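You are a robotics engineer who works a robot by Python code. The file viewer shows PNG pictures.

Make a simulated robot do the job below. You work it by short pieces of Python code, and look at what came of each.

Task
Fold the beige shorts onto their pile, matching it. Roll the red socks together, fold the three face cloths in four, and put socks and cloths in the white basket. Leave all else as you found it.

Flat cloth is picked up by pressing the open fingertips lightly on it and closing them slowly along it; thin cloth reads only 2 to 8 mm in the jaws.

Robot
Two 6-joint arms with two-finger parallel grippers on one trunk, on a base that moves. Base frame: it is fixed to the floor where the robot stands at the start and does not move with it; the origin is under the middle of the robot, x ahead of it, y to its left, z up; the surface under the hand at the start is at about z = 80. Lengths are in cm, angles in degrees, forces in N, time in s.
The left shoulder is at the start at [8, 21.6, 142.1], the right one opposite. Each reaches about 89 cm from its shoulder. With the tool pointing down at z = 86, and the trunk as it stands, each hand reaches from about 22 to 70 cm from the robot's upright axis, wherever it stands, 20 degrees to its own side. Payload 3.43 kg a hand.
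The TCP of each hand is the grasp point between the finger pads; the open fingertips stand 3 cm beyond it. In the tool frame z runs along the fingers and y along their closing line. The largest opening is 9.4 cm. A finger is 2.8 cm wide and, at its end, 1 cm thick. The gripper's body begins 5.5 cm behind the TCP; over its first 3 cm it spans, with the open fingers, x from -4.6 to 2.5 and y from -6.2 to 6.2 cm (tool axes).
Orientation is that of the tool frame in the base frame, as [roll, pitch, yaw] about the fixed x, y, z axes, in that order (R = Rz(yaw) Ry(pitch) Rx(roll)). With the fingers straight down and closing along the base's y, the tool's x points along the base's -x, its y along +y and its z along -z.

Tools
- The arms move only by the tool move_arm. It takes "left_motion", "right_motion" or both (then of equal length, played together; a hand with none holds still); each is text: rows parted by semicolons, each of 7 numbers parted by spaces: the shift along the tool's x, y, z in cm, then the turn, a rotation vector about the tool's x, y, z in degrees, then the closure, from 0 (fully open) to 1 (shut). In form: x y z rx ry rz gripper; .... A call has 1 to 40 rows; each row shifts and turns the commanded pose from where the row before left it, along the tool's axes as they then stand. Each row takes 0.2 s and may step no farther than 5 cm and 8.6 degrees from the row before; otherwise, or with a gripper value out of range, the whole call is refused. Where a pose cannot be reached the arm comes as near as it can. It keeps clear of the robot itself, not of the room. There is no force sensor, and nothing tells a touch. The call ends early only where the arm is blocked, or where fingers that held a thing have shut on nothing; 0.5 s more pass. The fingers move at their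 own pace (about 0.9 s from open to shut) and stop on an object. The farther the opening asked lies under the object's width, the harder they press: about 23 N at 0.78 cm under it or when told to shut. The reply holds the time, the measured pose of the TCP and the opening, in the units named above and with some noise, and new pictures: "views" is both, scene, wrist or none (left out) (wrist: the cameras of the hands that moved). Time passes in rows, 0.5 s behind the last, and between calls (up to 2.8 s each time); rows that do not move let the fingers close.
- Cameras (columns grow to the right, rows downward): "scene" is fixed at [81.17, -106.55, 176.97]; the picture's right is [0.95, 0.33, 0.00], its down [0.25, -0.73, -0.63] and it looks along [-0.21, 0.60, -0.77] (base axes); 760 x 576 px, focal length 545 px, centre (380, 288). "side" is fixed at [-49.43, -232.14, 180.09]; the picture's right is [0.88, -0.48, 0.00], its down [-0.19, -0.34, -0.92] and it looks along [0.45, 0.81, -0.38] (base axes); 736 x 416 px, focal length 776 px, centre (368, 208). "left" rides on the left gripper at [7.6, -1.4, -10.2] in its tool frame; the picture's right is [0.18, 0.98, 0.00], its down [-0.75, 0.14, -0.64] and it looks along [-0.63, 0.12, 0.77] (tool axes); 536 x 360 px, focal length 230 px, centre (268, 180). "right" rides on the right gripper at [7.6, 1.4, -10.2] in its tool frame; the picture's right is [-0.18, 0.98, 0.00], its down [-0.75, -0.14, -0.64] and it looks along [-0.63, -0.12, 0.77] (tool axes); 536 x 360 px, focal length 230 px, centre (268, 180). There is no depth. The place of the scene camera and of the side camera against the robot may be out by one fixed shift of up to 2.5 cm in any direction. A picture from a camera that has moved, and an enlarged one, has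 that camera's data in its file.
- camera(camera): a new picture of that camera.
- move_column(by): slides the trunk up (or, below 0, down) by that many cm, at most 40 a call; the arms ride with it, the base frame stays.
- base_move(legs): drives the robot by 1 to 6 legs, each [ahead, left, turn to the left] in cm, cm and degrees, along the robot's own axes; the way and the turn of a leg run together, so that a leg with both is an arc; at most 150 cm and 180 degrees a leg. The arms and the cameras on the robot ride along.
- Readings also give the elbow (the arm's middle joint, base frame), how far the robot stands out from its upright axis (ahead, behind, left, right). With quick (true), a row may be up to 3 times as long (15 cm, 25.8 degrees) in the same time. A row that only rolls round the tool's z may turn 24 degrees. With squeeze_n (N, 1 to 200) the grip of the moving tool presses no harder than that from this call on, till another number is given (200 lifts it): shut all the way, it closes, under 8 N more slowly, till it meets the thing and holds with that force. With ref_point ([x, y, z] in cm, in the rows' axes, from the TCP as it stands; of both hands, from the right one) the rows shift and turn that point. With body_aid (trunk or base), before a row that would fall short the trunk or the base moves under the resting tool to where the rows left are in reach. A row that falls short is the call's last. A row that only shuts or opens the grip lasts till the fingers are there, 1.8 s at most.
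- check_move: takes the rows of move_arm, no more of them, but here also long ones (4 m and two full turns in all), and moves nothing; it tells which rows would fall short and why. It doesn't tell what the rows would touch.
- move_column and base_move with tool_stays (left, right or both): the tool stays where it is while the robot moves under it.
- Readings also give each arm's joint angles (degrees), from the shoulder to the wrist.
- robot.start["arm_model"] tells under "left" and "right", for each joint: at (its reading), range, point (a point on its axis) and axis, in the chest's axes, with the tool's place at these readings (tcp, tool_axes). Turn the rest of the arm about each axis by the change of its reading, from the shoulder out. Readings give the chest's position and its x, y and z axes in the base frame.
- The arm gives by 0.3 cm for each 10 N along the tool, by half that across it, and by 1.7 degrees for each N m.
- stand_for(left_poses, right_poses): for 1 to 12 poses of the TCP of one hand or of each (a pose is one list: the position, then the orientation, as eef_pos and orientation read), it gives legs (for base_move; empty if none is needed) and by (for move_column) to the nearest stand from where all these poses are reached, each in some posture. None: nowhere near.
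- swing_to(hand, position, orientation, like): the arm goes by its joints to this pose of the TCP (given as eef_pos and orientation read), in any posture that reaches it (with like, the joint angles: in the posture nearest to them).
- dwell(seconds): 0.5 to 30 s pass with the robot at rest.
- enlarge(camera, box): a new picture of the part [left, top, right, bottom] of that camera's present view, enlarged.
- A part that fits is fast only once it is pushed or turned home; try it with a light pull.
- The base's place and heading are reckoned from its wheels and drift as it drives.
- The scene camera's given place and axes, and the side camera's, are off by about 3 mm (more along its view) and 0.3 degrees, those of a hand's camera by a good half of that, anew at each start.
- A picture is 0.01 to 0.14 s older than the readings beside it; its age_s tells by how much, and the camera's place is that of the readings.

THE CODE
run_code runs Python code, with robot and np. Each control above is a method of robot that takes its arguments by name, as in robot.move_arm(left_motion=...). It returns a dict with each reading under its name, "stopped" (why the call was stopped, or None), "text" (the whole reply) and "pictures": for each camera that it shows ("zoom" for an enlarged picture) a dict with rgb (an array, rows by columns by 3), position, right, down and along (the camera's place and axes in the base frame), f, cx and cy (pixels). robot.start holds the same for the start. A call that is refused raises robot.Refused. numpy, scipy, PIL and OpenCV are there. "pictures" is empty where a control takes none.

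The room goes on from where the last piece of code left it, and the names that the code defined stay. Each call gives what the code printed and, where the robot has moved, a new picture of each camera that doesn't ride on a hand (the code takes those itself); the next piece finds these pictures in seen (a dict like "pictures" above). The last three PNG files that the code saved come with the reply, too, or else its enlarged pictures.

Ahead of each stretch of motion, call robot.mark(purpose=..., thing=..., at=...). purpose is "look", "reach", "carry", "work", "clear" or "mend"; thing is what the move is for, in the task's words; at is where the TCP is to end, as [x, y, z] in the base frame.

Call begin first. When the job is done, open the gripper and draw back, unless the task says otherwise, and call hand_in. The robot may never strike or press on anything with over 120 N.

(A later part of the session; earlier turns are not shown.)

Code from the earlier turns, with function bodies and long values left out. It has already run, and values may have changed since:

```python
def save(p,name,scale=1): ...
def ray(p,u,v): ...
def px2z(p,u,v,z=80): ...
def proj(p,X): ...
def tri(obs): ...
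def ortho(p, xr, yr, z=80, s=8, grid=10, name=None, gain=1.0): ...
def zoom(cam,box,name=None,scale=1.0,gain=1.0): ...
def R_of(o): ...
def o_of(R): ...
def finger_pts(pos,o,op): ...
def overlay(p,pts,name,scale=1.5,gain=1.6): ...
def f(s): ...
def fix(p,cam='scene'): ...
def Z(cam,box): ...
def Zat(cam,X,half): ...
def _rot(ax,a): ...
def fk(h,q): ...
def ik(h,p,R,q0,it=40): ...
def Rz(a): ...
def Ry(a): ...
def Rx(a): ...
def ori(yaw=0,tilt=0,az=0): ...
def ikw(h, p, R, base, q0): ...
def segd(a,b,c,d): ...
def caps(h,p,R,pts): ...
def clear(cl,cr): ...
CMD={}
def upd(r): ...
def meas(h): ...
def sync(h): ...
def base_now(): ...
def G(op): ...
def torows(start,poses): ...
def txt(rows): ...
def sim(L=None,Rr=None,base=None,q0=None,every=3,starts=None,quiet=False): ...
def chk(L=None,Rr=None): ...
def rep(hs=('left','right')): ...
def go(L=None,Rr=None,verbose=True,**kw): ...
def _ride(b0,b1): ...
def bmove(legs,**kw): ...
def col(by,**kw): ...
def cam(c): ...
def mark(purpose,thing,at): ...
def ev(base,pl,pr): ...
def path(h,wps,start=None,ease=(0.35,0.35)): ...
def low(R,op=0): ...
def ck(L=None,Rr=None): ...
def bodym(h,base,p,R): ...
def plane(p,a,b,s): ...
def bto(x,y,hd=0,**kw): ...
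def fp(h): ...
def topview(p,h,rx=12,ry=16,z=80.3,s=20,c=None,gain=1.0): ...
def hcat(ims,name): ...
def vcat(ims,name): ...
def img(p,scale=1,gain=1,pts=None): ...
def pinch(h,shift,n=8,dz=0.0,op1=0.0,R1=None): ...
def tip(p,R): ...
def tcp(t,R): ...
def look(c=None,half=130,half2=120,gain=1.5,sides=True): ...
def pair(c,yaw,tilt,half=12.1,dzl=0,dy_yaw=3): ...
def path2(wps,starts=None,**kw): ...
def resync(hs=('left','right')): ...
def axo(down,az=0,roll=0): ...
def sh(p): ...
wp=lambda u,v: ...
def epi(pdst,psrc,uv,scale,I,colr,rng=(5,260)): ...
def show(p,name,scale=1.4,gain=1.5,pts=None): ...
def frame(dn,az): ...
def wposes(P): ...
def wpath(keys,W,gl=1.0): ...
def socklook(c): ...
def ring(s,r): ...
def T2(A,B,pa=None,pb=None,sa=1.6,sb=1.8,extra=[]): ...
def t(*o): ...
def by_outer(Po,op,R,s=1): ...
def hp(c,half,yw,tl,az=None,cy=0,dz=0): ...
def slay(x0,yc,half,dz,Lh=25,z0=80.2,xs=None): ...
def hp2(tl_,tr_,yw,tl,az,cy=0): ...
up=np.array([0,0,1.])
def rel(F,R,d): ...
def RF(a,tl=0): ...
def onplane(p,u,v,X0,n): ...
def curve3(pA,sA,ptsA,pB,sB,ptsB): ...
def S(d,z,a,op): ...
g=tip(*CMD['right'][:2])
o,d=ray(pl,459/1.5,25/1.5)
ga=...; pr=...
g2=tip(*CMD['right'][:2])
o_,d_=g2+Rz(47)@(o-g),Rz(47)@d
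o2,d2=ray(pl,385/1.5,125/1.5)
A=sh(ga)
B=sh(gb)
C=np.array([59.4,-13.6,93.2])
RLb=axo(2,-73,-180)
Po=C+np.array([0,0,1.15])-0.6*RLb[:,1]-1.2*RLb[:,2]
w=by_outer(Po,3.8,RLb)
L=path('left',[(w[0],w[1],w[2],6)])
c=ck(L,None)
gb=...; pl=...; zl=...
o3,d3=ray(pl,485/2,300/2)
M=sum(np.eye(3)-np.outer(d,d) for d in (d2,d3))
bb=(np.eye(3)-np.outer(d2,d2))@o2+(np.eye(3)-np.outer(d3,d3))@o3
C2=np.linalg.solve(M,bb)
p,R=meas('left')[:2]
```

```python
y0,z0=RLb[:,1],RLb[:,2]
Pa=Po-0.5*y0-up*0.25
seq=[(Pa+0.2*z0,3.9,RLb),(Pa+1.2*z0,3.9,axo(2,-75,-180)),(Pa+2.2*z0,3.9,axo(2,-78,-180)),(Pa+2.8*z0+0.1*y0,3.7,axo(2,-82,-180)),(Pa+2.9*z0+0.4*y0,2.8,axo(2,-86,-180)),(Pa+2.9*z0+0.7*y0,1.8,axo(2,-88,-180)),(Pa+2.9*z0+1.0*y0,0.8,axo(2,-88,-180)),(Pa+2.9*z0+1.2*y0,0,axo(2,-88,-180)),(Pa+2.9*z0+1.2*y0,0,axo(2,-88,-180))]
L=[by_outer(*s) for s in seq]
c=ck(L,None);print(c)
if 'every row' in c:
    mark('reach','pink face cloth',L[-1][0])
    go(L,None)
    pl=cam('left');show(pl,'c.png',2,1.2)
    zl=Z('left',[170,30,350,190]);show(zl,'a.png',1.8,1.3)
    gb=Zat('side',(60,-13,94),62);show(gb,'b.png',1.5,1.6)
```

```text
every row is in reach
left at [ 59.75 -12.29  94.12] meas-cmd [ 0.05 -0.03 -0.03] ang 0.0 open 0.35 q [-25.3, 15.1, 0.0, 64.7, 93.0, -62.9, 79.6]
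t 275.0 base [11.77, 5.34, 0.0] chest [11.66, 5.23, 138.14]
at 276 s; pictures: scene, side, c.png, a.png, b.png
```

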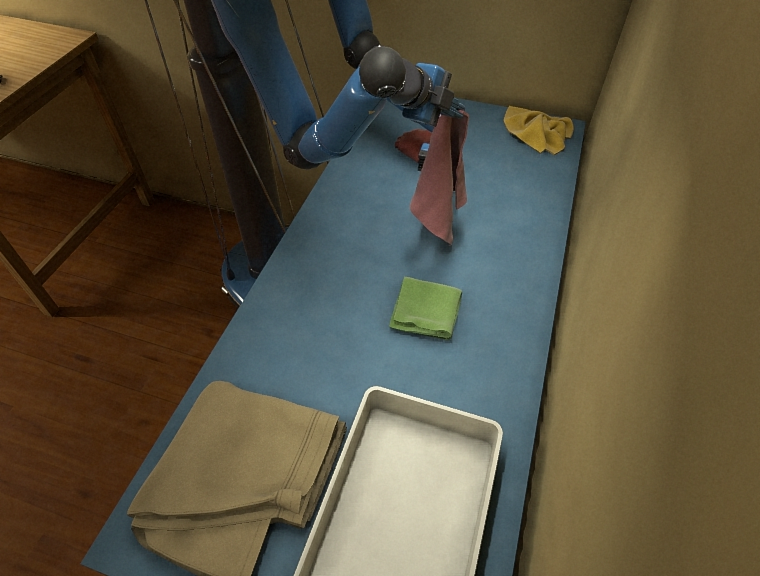

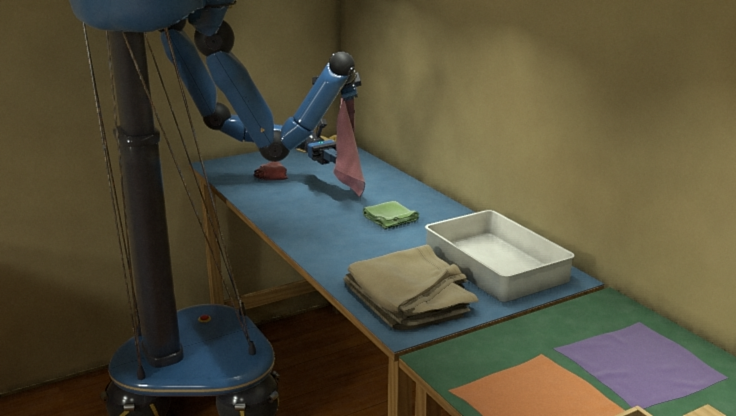

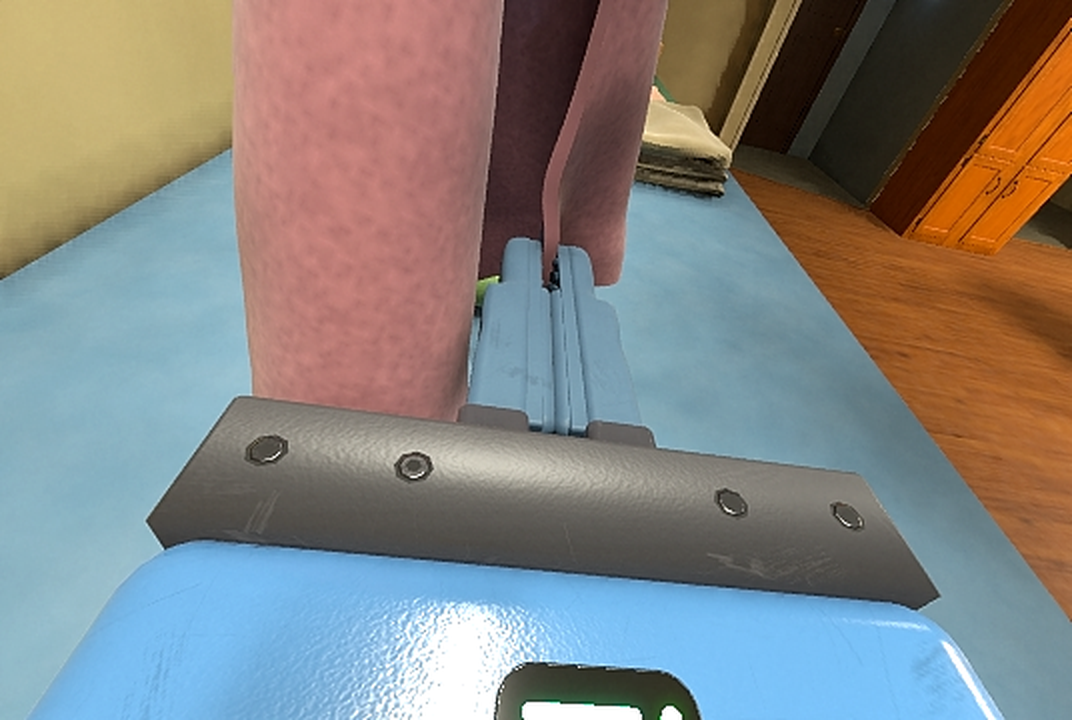

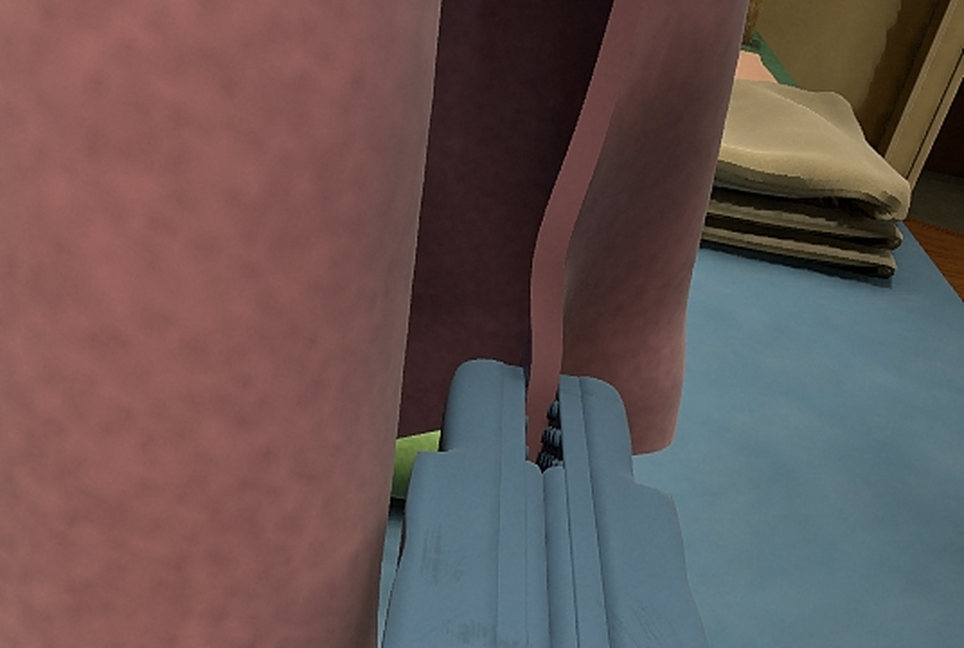

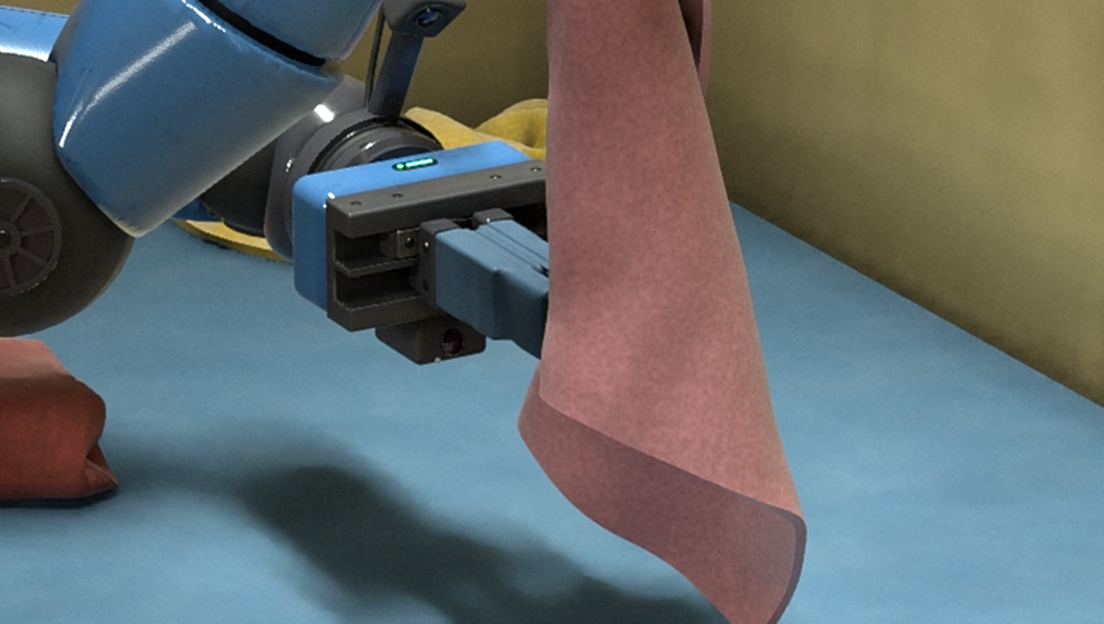

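```python
def hq(tl_,tr_,fw,ll,lr,cy=0):
    Rl=Rz(cy)@Ry(-fw)@ori(90,ll,-90);Rr=Rz(cy)@Ry(-fw)@ori(-90,lr,90)
    return [(tcp(tl_,Rl),Rl),(tcp(tr_,Rr),Rr)]
print(np.round(hq((0,0,0),(0,0,0),50,15,5)[0][1],2))
H=hq((60,0.6,110),(60,-22.6,110),48,22,12)
Rm=axo(18,-62,-155)
L=path('left',[(tcp((60,-5,100),Rm),Rm,1,6),(H[0][0],H[0][1],1,9)])
R_=path('right',[(H[1][0],H[1][1],1,15)])
print([round(np.linalg.norm(tip(*a[:2])-tip(*b_[:2])),1) for a,b_ in zip(L,R_)])
c=ck(L,R_);print(c);sim(L,R_)
```

```text
[[-0.2  -0.64  0.74]
 [-0.97  0.   -0.26]
 [ 0.17 -0.77 -0.62]]
[np.float64(20.8), np.float64(20.0), np.float64(19.2), np.float64(18.8), np.float64(18.6), np.float64(18.6), np.float64(18.6), np.float64(18.7), np.float64(19.0), np.float64(19.5), np.float64(20.2), np.float64(20.9), np.float64(21.7), np.float64(22.5), np.float64(23.2)]
every row is in reach
 0 |l p[60, -11, 95] q[-25, 11, 74, 87, -59, 83] ez103 dq9 |r p[62, -17, 117] q[23, 18, 128, 56, -113, 38] ez105 dq3 clr15
 3 |l p[59, -5, 98] q[-22, 0, 99, 66, -54, 96] ez102 dq8 |r p[62, -18, 116] q[24, 14, 132, 52, -110, 46] ez104 dq3 clr15
 6 |l p[59, -2, 102] q[-23, -5, 116, 43, -56, 108] ez102 dq8 |r p[60, -20, 115] q[26, 10, 136, 47, -107, 54] ez103 dq2 clr15
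 9 |l p[58, 0, 107] q[-26, -3, 127, 23, -68, 115] ez102 dq6 |r p[59, -21, 113] q[27, 5, 139, 42, -104, 61] ez102 dq3 clr16
12 |l p[58, 1, 110] q[-31, 2, 134, 6, -83, 116] ez102 dq6 |r p[58, -23, 112] q[27, 2, 142, 36, -102, 70] ez102 dq3 clr13
14 |l p[58, 2, 112] q[-36, 5, 136, -6, -89, 113] ez102 dq6 |r p[58, -23, 112] q[26, 1, 143, 31, -101, 77] ez102 dq4 clr11
left rows 15 max step 2.5 cm 6.0 deg; right rows 15 max step 0.8 cm 4.1 deg; worst ik 0.00, min clearance 11.1
at 279 s; pictures: scene, side
```

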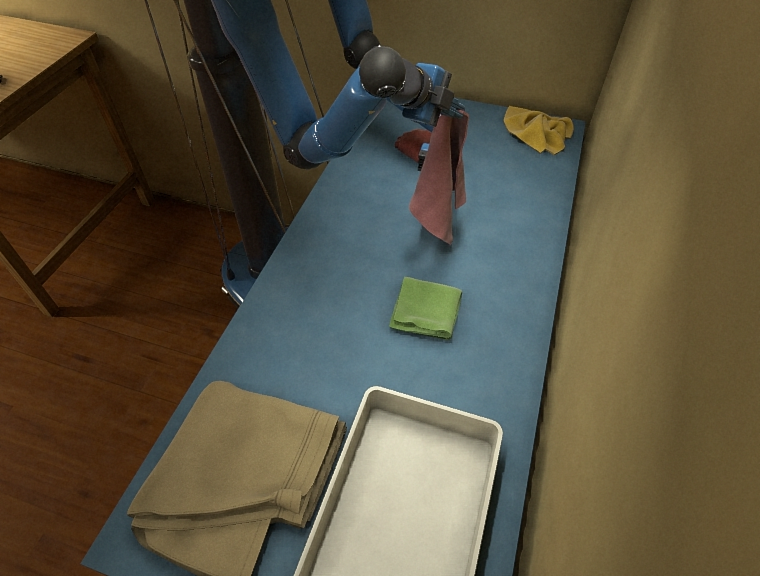

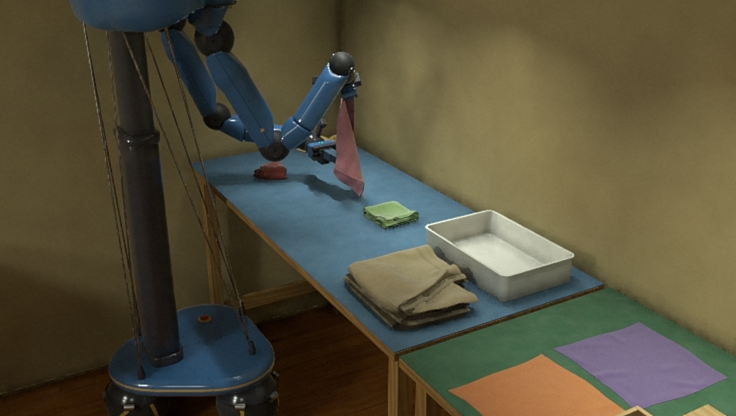

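```python
mark('work','pink face cloth',L[-1][0])
go(L,R_)
pl=cam('left');pr=cam('right');hcat([img(pl,1.5,1.3),img(pr,1.5,1.3)],'c.png')
ga,gb=look((60,-11,97),120,85)
```

```text
left at [ 58.     1.74 111.91] meas-cmd [0.07 0.02 0.05] ang 0.2 open 0.35 q [-35.6, 5.0, 0.0, 135.7, -5.3, -89.1, 113.1]
right at [ 57.8  -23.32 111.89] meas-cmd [-0.02 -0.1  -0.07] ang 0.3 open 0.31 q [26.1, 0.6, 0.0, 143.0, 31.3, -101.2, 76.8]
t 282.3 base [11.76, 5.34, 0.0] chest [11.63, 5.22, 138.14]
at 284 s; pictures: scene, side, c.png, a.png, b.png
```

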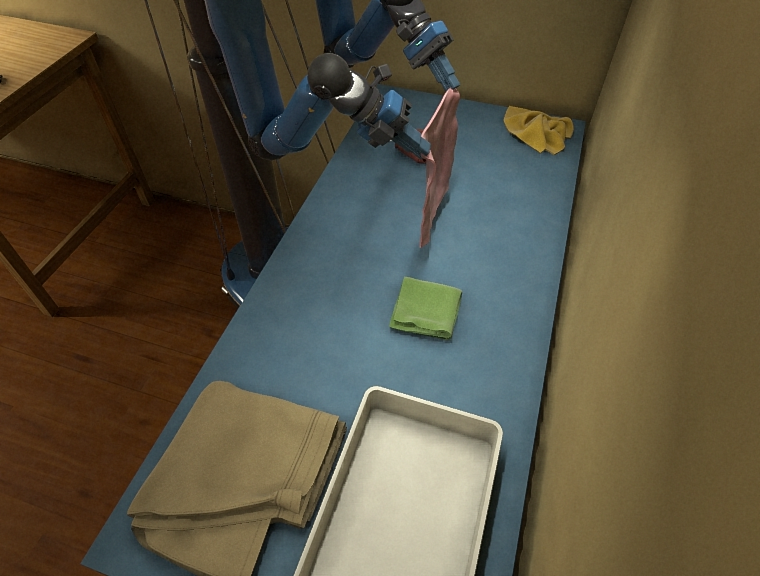

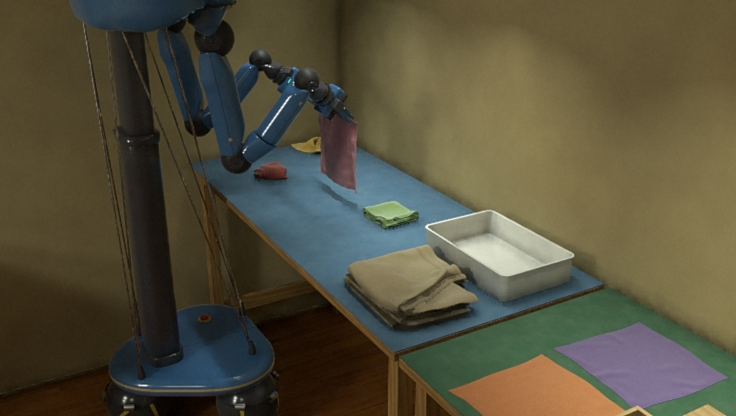

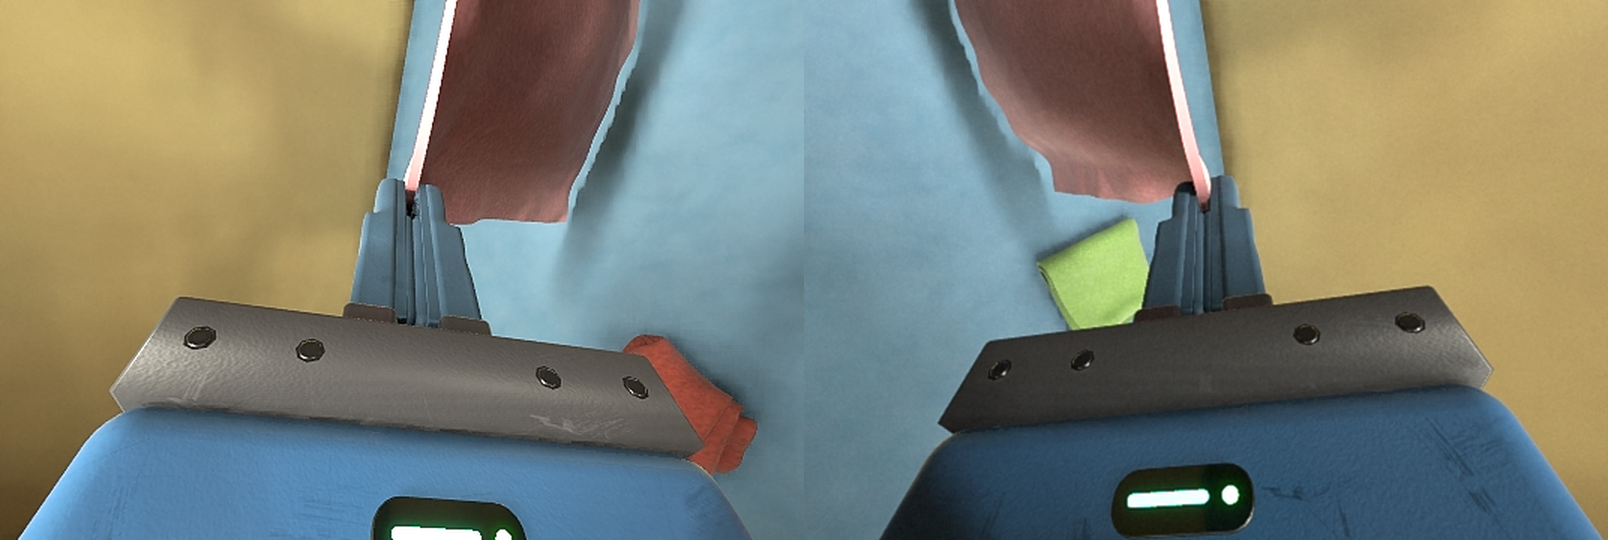

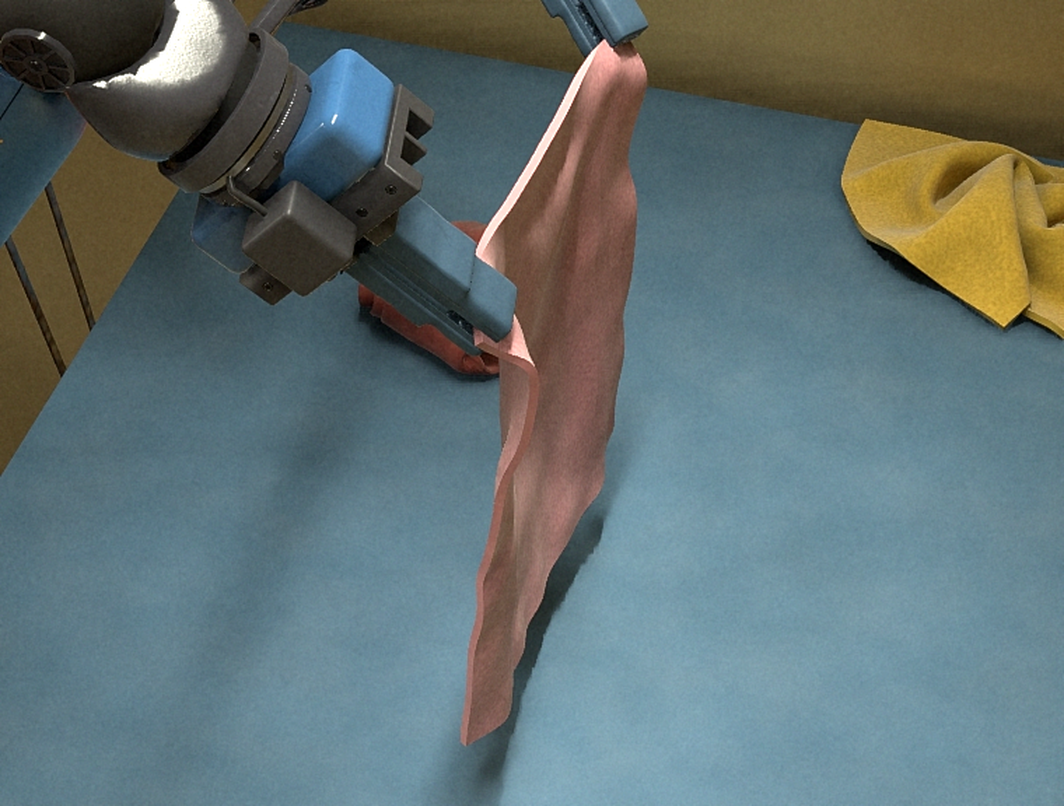

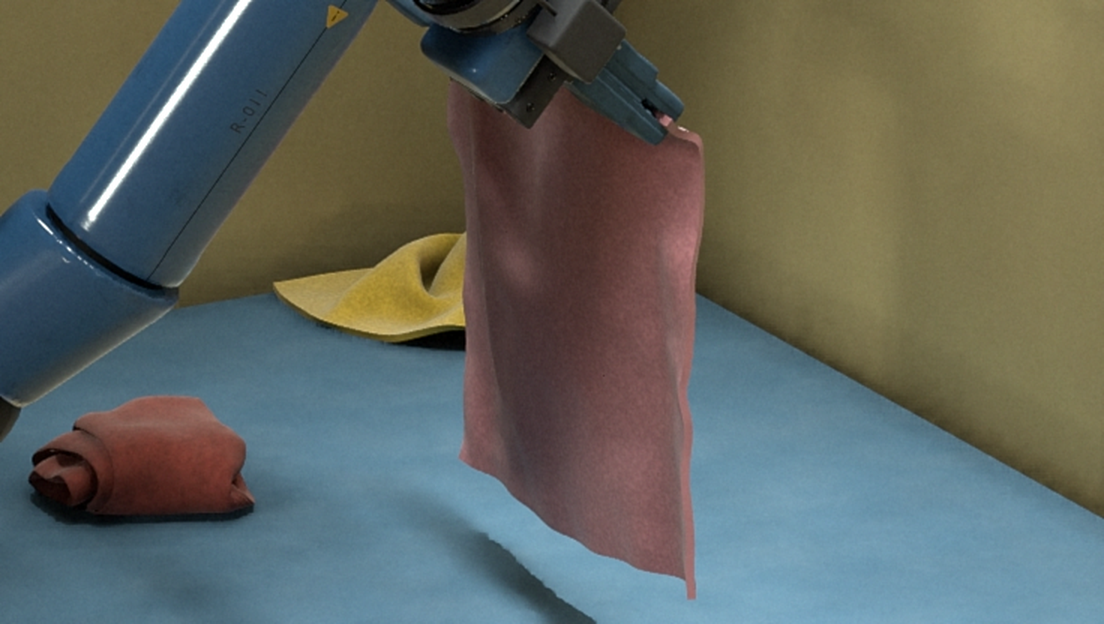

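```python
A=sh(ga);B=sh(gb)
print('BR',t((A,1.4,464,744),(B,1.5,691,599),(pr,1.5,1056-804,191)))
print('BL',t((pl,1.5,566,221),(B,1.5,460,457)))
print('right top corner',t((A,1.4,477,342),(B,1.5,662,118)))
print('tips',tip(*meas('left')[:2]),tip(*meas('right')[:2]))
```

```text
BR (array([ 61.44, -24.14,  85.4 ]), array([1.02, 0.68, 1.59]))
BL (array([60.61,  1.45, 84.9 ]), array([0.51, 0.51]))
right top corner (array([ 59.51, -24.22, 110.32]), array([0.28, 0.28]))
tips [ 60.06913401   0.60733452 110.05642147] [ 59.97964881 -22.68088779 109.93023811]
at 284 s; pictures: none, as the robot has not moved
```

```python
def slay2(x0,yl,yr,ll,lr,Lh=25.2,z0=80.2,dz=0,fw=(48,46,44,42)):
    k=Lh/25;w=[]
    for (dx,h),f in zip([(0.5,25),(7,20),(14,14.5),(19.5,10.5)],fw):
        w.append((hq((x0+dx*k,yl,z0+h*k+dz),(x0+dx*k,yr,z0+h*k-dz),f,ll,lr),1,3))
    return w
w=slay2(61.3,0.65,-22.65,22,12)
L,R_=path2(w);c=ck(L,R_);print(c)
if 'every row' in c:
    mark('work','pink face cloth',R_[-1][0])
    go(L,R_)
    pl=cam('left');pr=cam('right')
    hcat([img(pl,1.5,1.3),img(pr,1.5,1.3)],'c.png')
    ga,gb=look((70,-11,84),100,70)
```

```text
every row is in reach
left at [79.22  1.78 92.86] meas-cmd [0.13 0.01 0.01] ang 0.4 open 0.35 q [-20.3, 23.7, 0.0, 73.8, 10.3, -51.9, 98.5]
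right at [ 79.11 -23.22  92.93] meas-cmd [ 0.12  0.05 -0.03] ang 0.4 open 0.31 q [13.8, 19.2, 0.0, 82.3, 23.5, -64.1, 68.3]
t 289.8 base [11.77, 5.34, 0.0] chest [11.68, 5.25, 138.14]
at 290 s; pictures: scene, side, c.png, a.png, b.png
```

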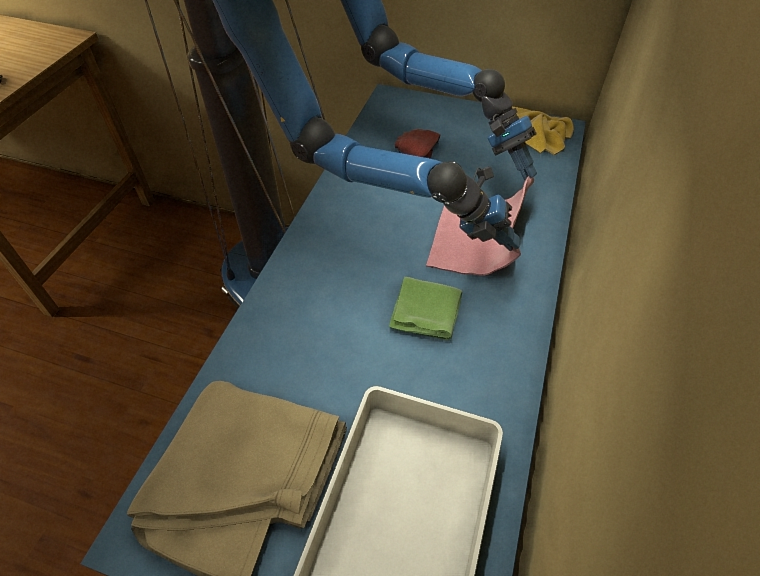

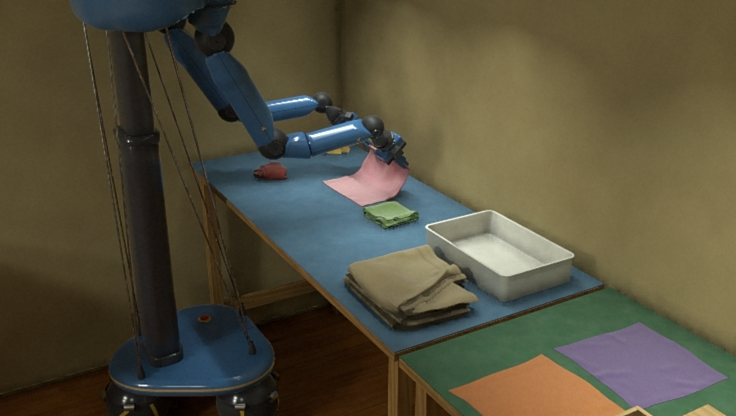

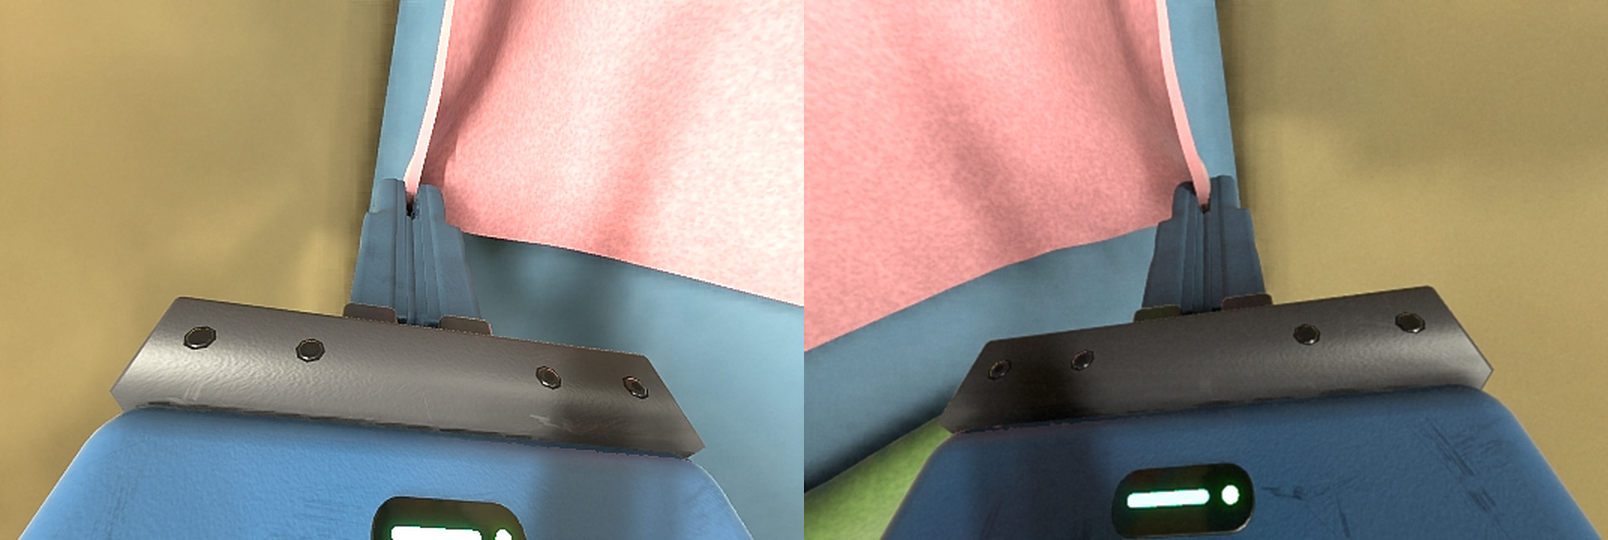

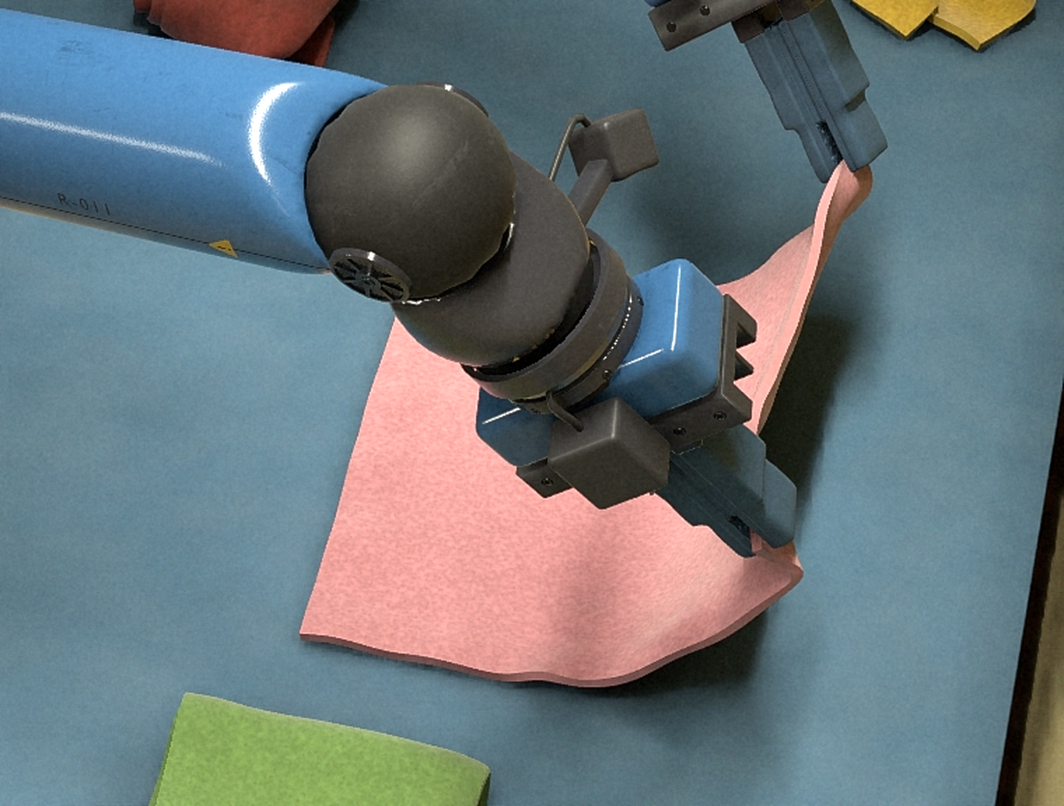

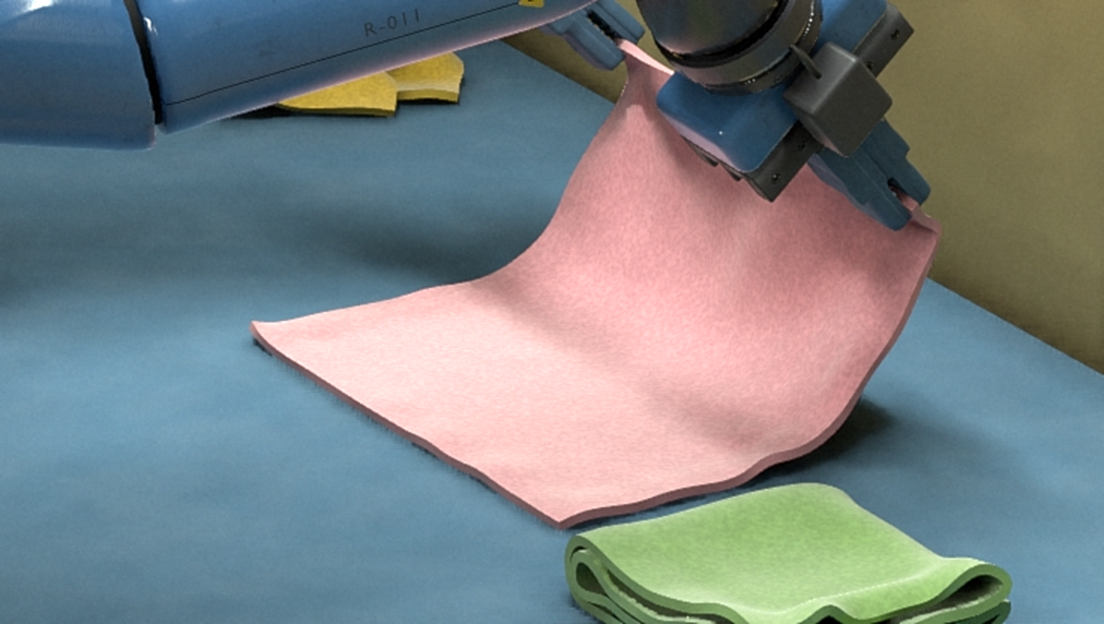

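```python
A=sh(ga);B=sh(gb)
print('BR',t((A,1.4,301,632),(B,1.5,561,520)),px2z(A,301/1.4,632/1.4,80.5))
print('BL',px2z(B,252/1.5,322/1.5,80.8),px2z(B,252/1.5,322/1.5,80.6))
print('near edge by scene',[np.round(px2z(A,u/1.4,v/1.4,80.5),2) for u,v in ((301,632),(345,480),(394,318))])
print('left edge by wrist',[np.round(px2z(pl,u/1.5,v/1.5,80.5),2) for u,v in ((800,304),(700,280),(600,255))])
print('right edge by wrist',[np.round(px2z(pr,u/1.5,v/1.5,80.5),2) for u,v in ((2,351),(100,308),(200,268))])
print('right edge by scene',[np.round(px2z(A,u/1.4,v/1.4,80.5),2) for u,v in ((301,632),(400,653),(500,673))])
print('tips',tip(*meas('left')[:2]),tip(*meas('right')[:2]))
for f,ll,lr in ((42,25,15),(38,22,12),(35,22,12)):
    H=hq((64,0,82),(64,-22,82),f,ll,lr);print(f,[round(h[0][2]-low(h[1],2.2),2) for h in H])
```

```text
BR (array([ 62.83, -25.11,  80.52]), array([0.1, 0.1])) [ 62.89151818 -25.20432052  80.5       ]
BL [61.47819666  2.03508989 80.8       ] [61.70668853  2.5178089  80.6       ]
near edge by scene [array([ 62.89, -25.2 ,  80.5 ]), array([ 62.23, -15.53,  80.5 ]), array([61.55, -4.14, 80.5 ])]
left edge by wrist [array([66.09,  1.59, 80.5 ]), array([69.61,  1.68, 80.5 ]), array([74.18,  1.74, 80.5 ])]
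right edge by wrist [array([ 65.04, -24.97,  80.5 ]), array([ 68.83, -24.8 ,  80.5 ]), array([ 73.67, -24.78,  80.5 ])]
right edge by scene [array([ 62.89, -25.2 ,  80.5 ]), array([ 67.32, -24.97,  80.5 ]), array([ 71.73, -24.68,  80.5 ])]
tips [81.08284361  0.64282354 90.80168919] [ 81.08665661 -22.59624857  90.76118401]
42 [np.float64(80.35), np.float64(80.5)]
38 [np.float64(80.49), np.float64(80.64)]
35 [np.float64(80.56), np.float64(80.72)]
at 290 s; pictures: none, as the robot has not moved
```

```python
cy=3.0;ex=Rz(cy)[:,0];ey=Rz(cy)[:,1]
FL=np.array([62.9,0.35,82.15]);FR=np.array([64.45,-23.0,82.15])
w=[(hq((74.5,0.6,91.7),(75,-22.7,91.7),42,22,12,1),1,3),
   (hq(FL+6*ex+up*6.8,FR+6*ex+up*6.8,40,22,12,2.5),1,3),
   (hq(FL+0.4*ex+up*.5,FR+0.4*ex+up*.5,38,22,12,3),1,5)]
L,R_=path2(w);c=ck(L,R_);print(c)
if 'every row' in c:
    mark('work','pink face cloth',R_[-1][0])
    go(L,R_)
    pl=cam('left');pr=cam('right')
    hcat([img(pl,1.5,1.3),img(pr,1.5,1.3)],'c.png')
    ga,gb=look((68,-11,82),90,62)
```

```text
every row is in reach
left at [61.55  1.4  84.83] meas-cmd [ 0.02 -0.   -0.01] ang 0.3 open 0.35 q [-31.6, -0.8, 0.0, 93.9, -1.1, -50.2, 117.0]
right at [ 63.1  -23.71  84.95] meas-cmd [ 0.02 -0.01 -0.01] ang 0.1 open 0.31 q [21.5, -3.1, 0.0, 98.0, 28.6, -66.7, 56.7]
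t 293.0 base [11.76, 5.34, 0.0] chest [11.62, 5.23, 138.14]
at 293 s; pictures: scene, side, c.png, a.png, b.png
```

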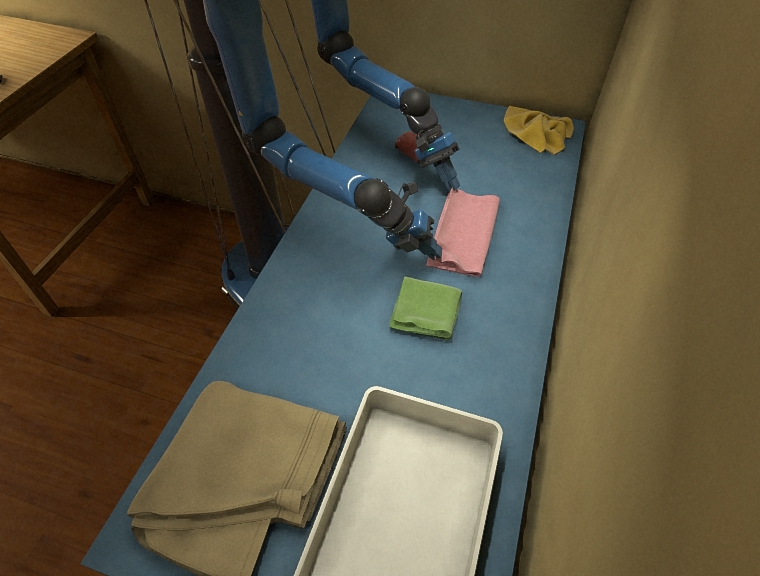

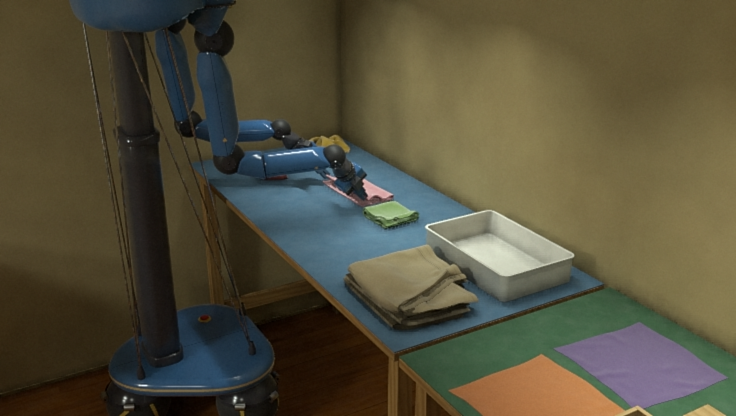

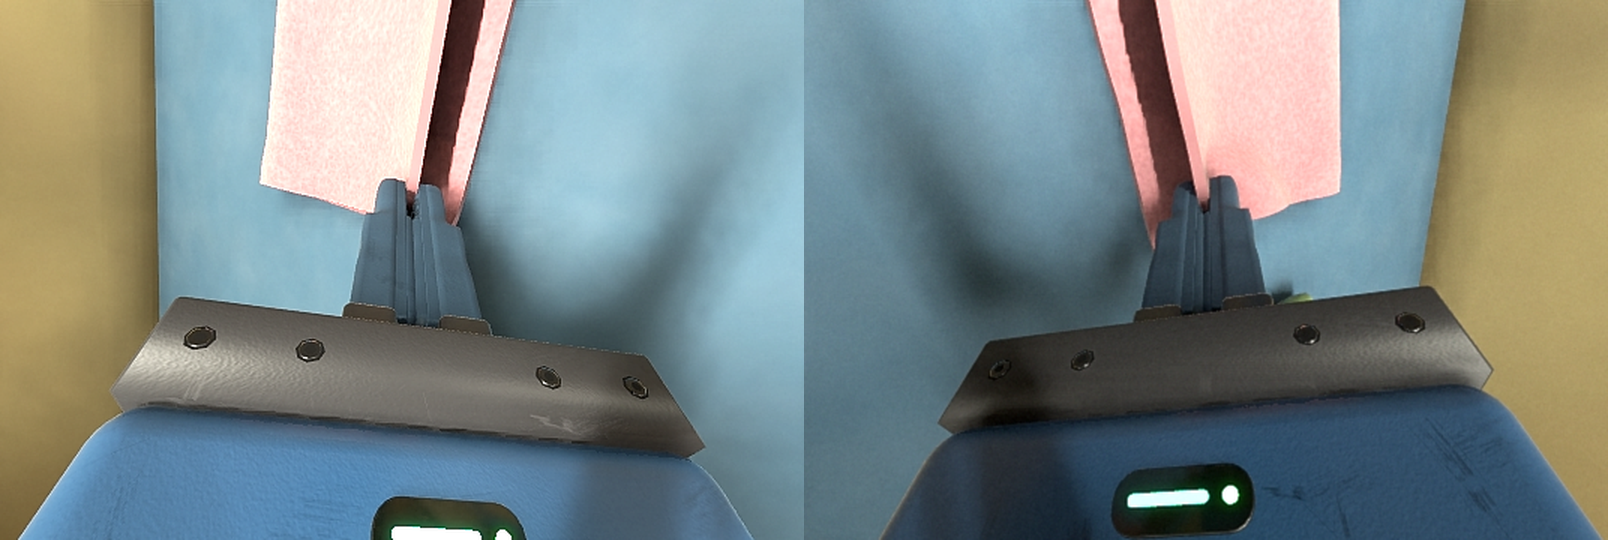

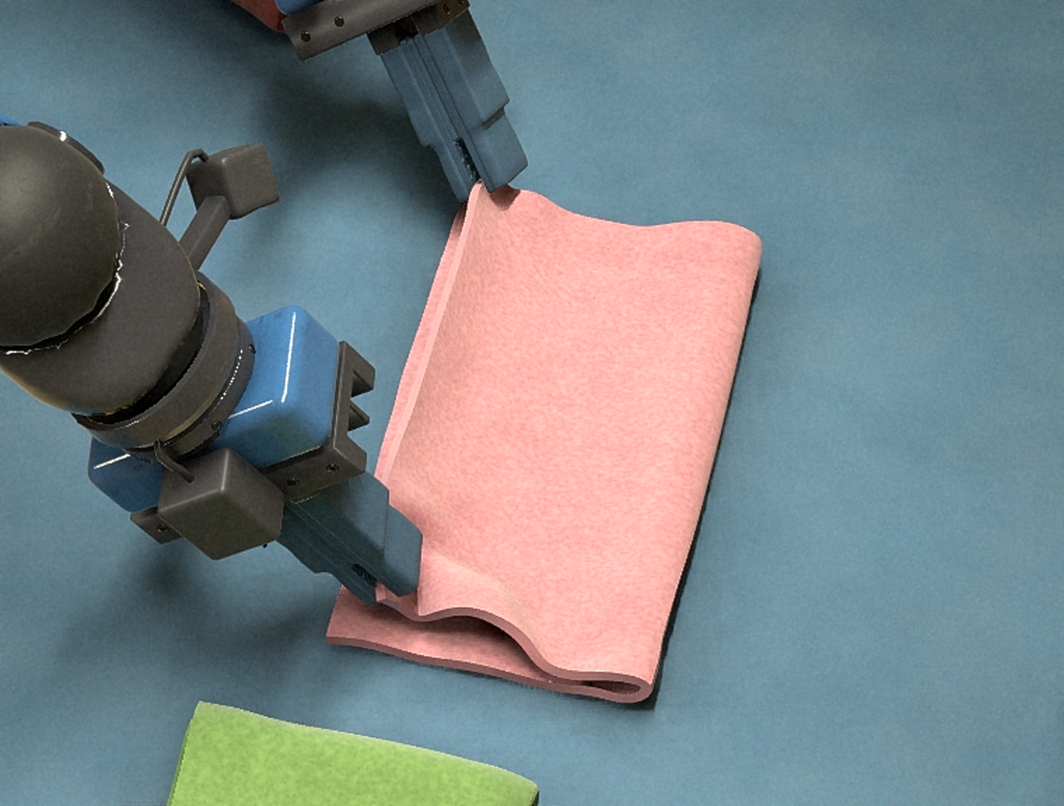

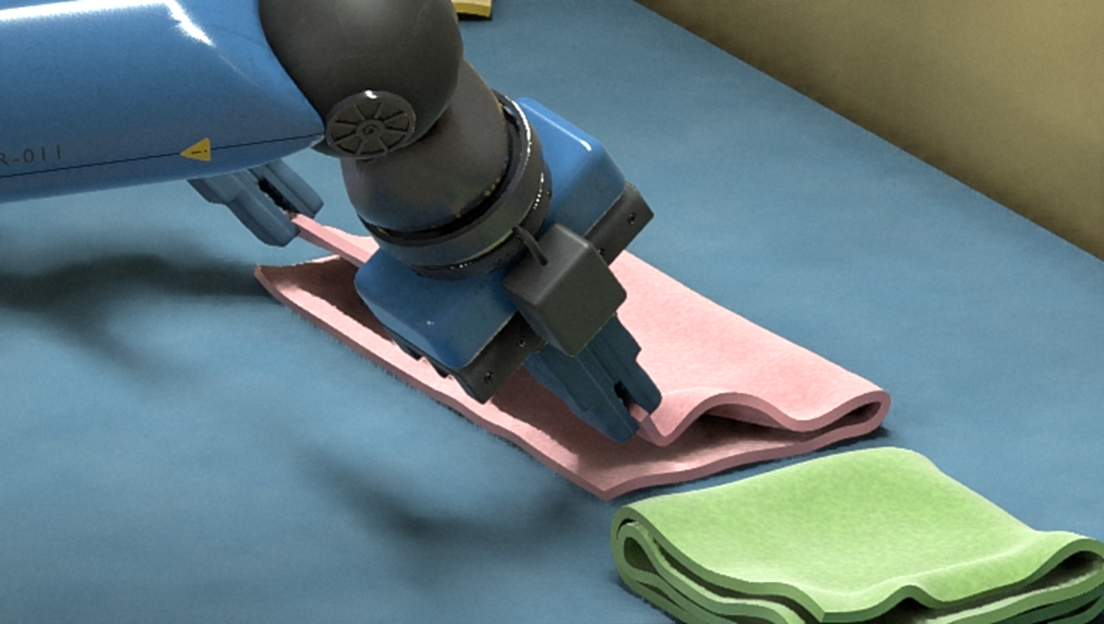

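```python
A=sh(ga);B=sh(gb)
print('foldR',t((A,1.4,653,685),(B,1.5,890,400)))
print('foldL',t((A,1.4,762,243),(pl,1.5,261,182)))
print('BR',t((A,1.4,327,637),(B,1.5,608,492)))
print('topR',t((A,1.4,378,597),(B,1.5,630,405)))
ya=Zat('scene',(80,37,82),63);show(ya,'a.png',1.7,1.6)
yb=Zat('side',(80,37,82),62);show(yb,'b.png',1.7,1.7)
```

```text
foldR (array([ 75.58, -24.26,  81.35]), array([0.09, 0.09]))
foldL (array([74.66,  1.7 , 81.69]), array([0.08, 0.08]))
BR (array([ 62.83, -25.2 ,  80.45]), array([0.08, 0.08]))
topR (array([ 64.41, -24.56,  83.17]), array([0.42, 0.42]))
at 293 s; pictures: a.png, b.png
```

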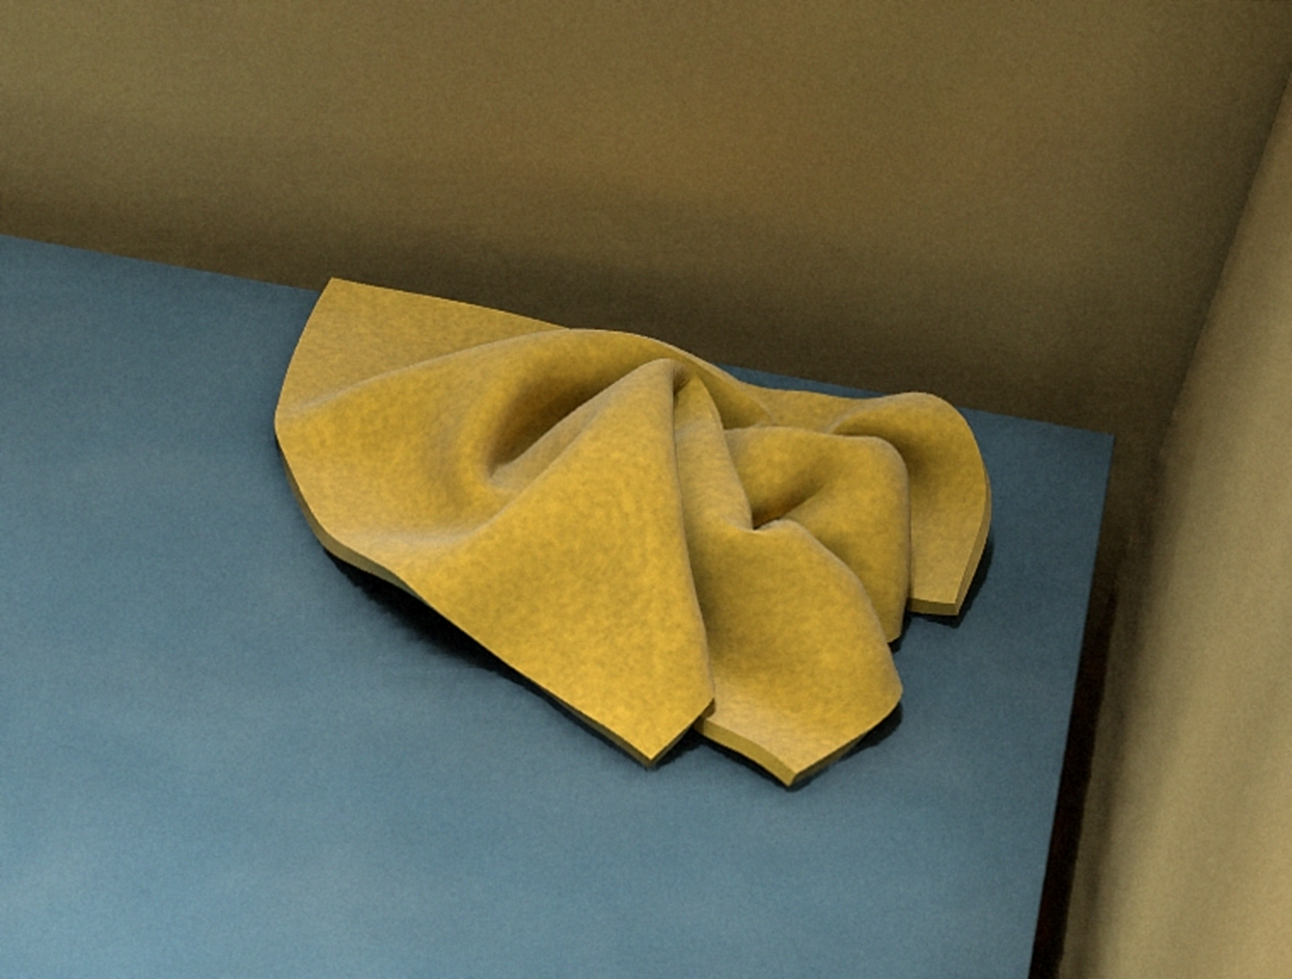

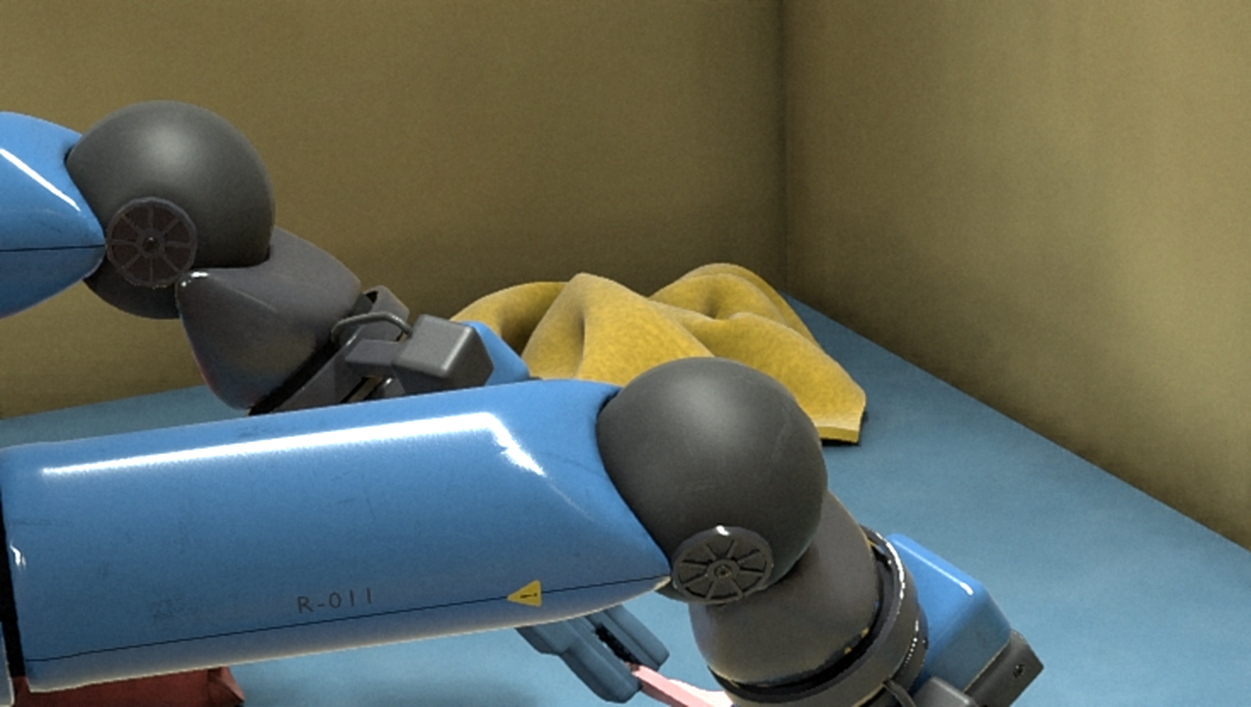

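```python
YA=sh(ya)
for n_,(u,v,z) in dict(Y1=(331,279,81.8),Y2=(651,760,80.5),Y3=(790,772,80.7),Y4=(958,603,80.6)).items(): print(n_,np.round(px2z(YA,u/1.7,v/1.7,z),1))
print('Y3',t((YA,1.7,790,772),(sh(yb),1.7,858,430)))
FL=np.array([62.9,0.35,82.2]);FR=np.array([64.55,-23.0,82.1])
H=hq(FL,FR,38,22,12,3);Rl,Rr=H[0][1],H[1][1]
dl=(-ex+0.5*ey);dl/=np.linalg.norm(dl);dr=(-ex-0.2*ey);dr/=np.linalg.norm(dr)
L=rel(FL,Rl,dl)[1:];R_=rel(FR,Rr,dr)[1:]
cy2=1.8;RP=Rz(cy2)@Rx(-7)@ori(0,0,0)
RH=ori(8,24,5)
L+=path('left',[(tcp(FL+dl*5+up*6,Rl),Rl,G(3),3),(tcp((73,15,93),ori(40,30,-10)),ori(40,30,-10),G(4),7),(tcp((85,27,87),RH),RH,G(4.6),6)],L[-1])
R_+=path('right',[(tcp(FR+dr*5+up*5,Rr),Rr,G(3),3),(tcp((67,-4,88.5),RP),Rz(-10)@RP,G(5),10),(tcp((68.1,-0.2,85),RP),RP,G(5.2),3)],R_[-1])
c=ck(L,R_);print(c);sim(L,R_)
```

```text
Y1 [69.2 44.6 81.8]
Y2 [81.7 26.2 80.5]
Y3 [85.4 26.6 80.7]
Y4 [88.8 36.1 80.6]
Y3 (array([85.3 , 27.16, 80.51]), array([0.19, 0.19]))
every row is in reach
 0 |l p[61, 1, 84] q[-32, -1, 94, -1, -49, 118] ez102 dq1 |r p[63, -24, 84] q[22, -4, 97, 29, -66, 56] ez102 dq1 clr11
 3 |l p[61, 2, 85] q[-32, -2, 95, -2, -50, 118] ez102 dq1 |r p[62, -24, 85] q[22, -4, 99, 29, -67, 56] ez102 dq1 clr12
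 6 |l p[57, 3, 86] q[-33, -8, 104, -2, -53, 119] ez102 dq3 |r p[59, -25, 86] q[26, -9, 106, 30, -71, 54] ez102 dq3 clr14
 9 |l p[57, 4, 91] q[-32, -7, 114, -2, -66, 111] ez102 dq8 |r p[58, -24, 90] q[26, -7, 112, 27, -82, 51] ez102 dq6 clr14
12 |l p[64, 9, 94] q[-22, 3, 111, 1, -80, 81] ez102 dq10 |r p[61, -19, 91] q[11, 1, 110, 16, -95, 44] ez102 dq6 clr13
15 |l p[72, 15, 96] q[-13, 14, 100, -2, -84, 53] ez104 dq9 |r p[64, -10, 91] q[-6, 13, 98, 4, -104, 37] ez104 dq5 clr12
18 |l p[79, 22, 93] q[-5, 25, 80, 0, -78, 29] ez107 dq8 |r p[67, -4, 91] q[-18, 25, 81, -7, -109, 24] ez107 dq6 clr11
21 |l p[84, 27, 90] q[-1, 35, 57, -2, -69, 9] ez111 dq6 |r p[68, 0, 88] q[-21, 27, 70, -7, -100, 19] ez108 dq3 clr13
left rows 22 max step 3.6 cm 7.4 deg; right rows 22 max step 3.1 cm 8.7 deg; worst ik 0.01, min clearance 11.2
at 293 s; pictures: scene, side
```

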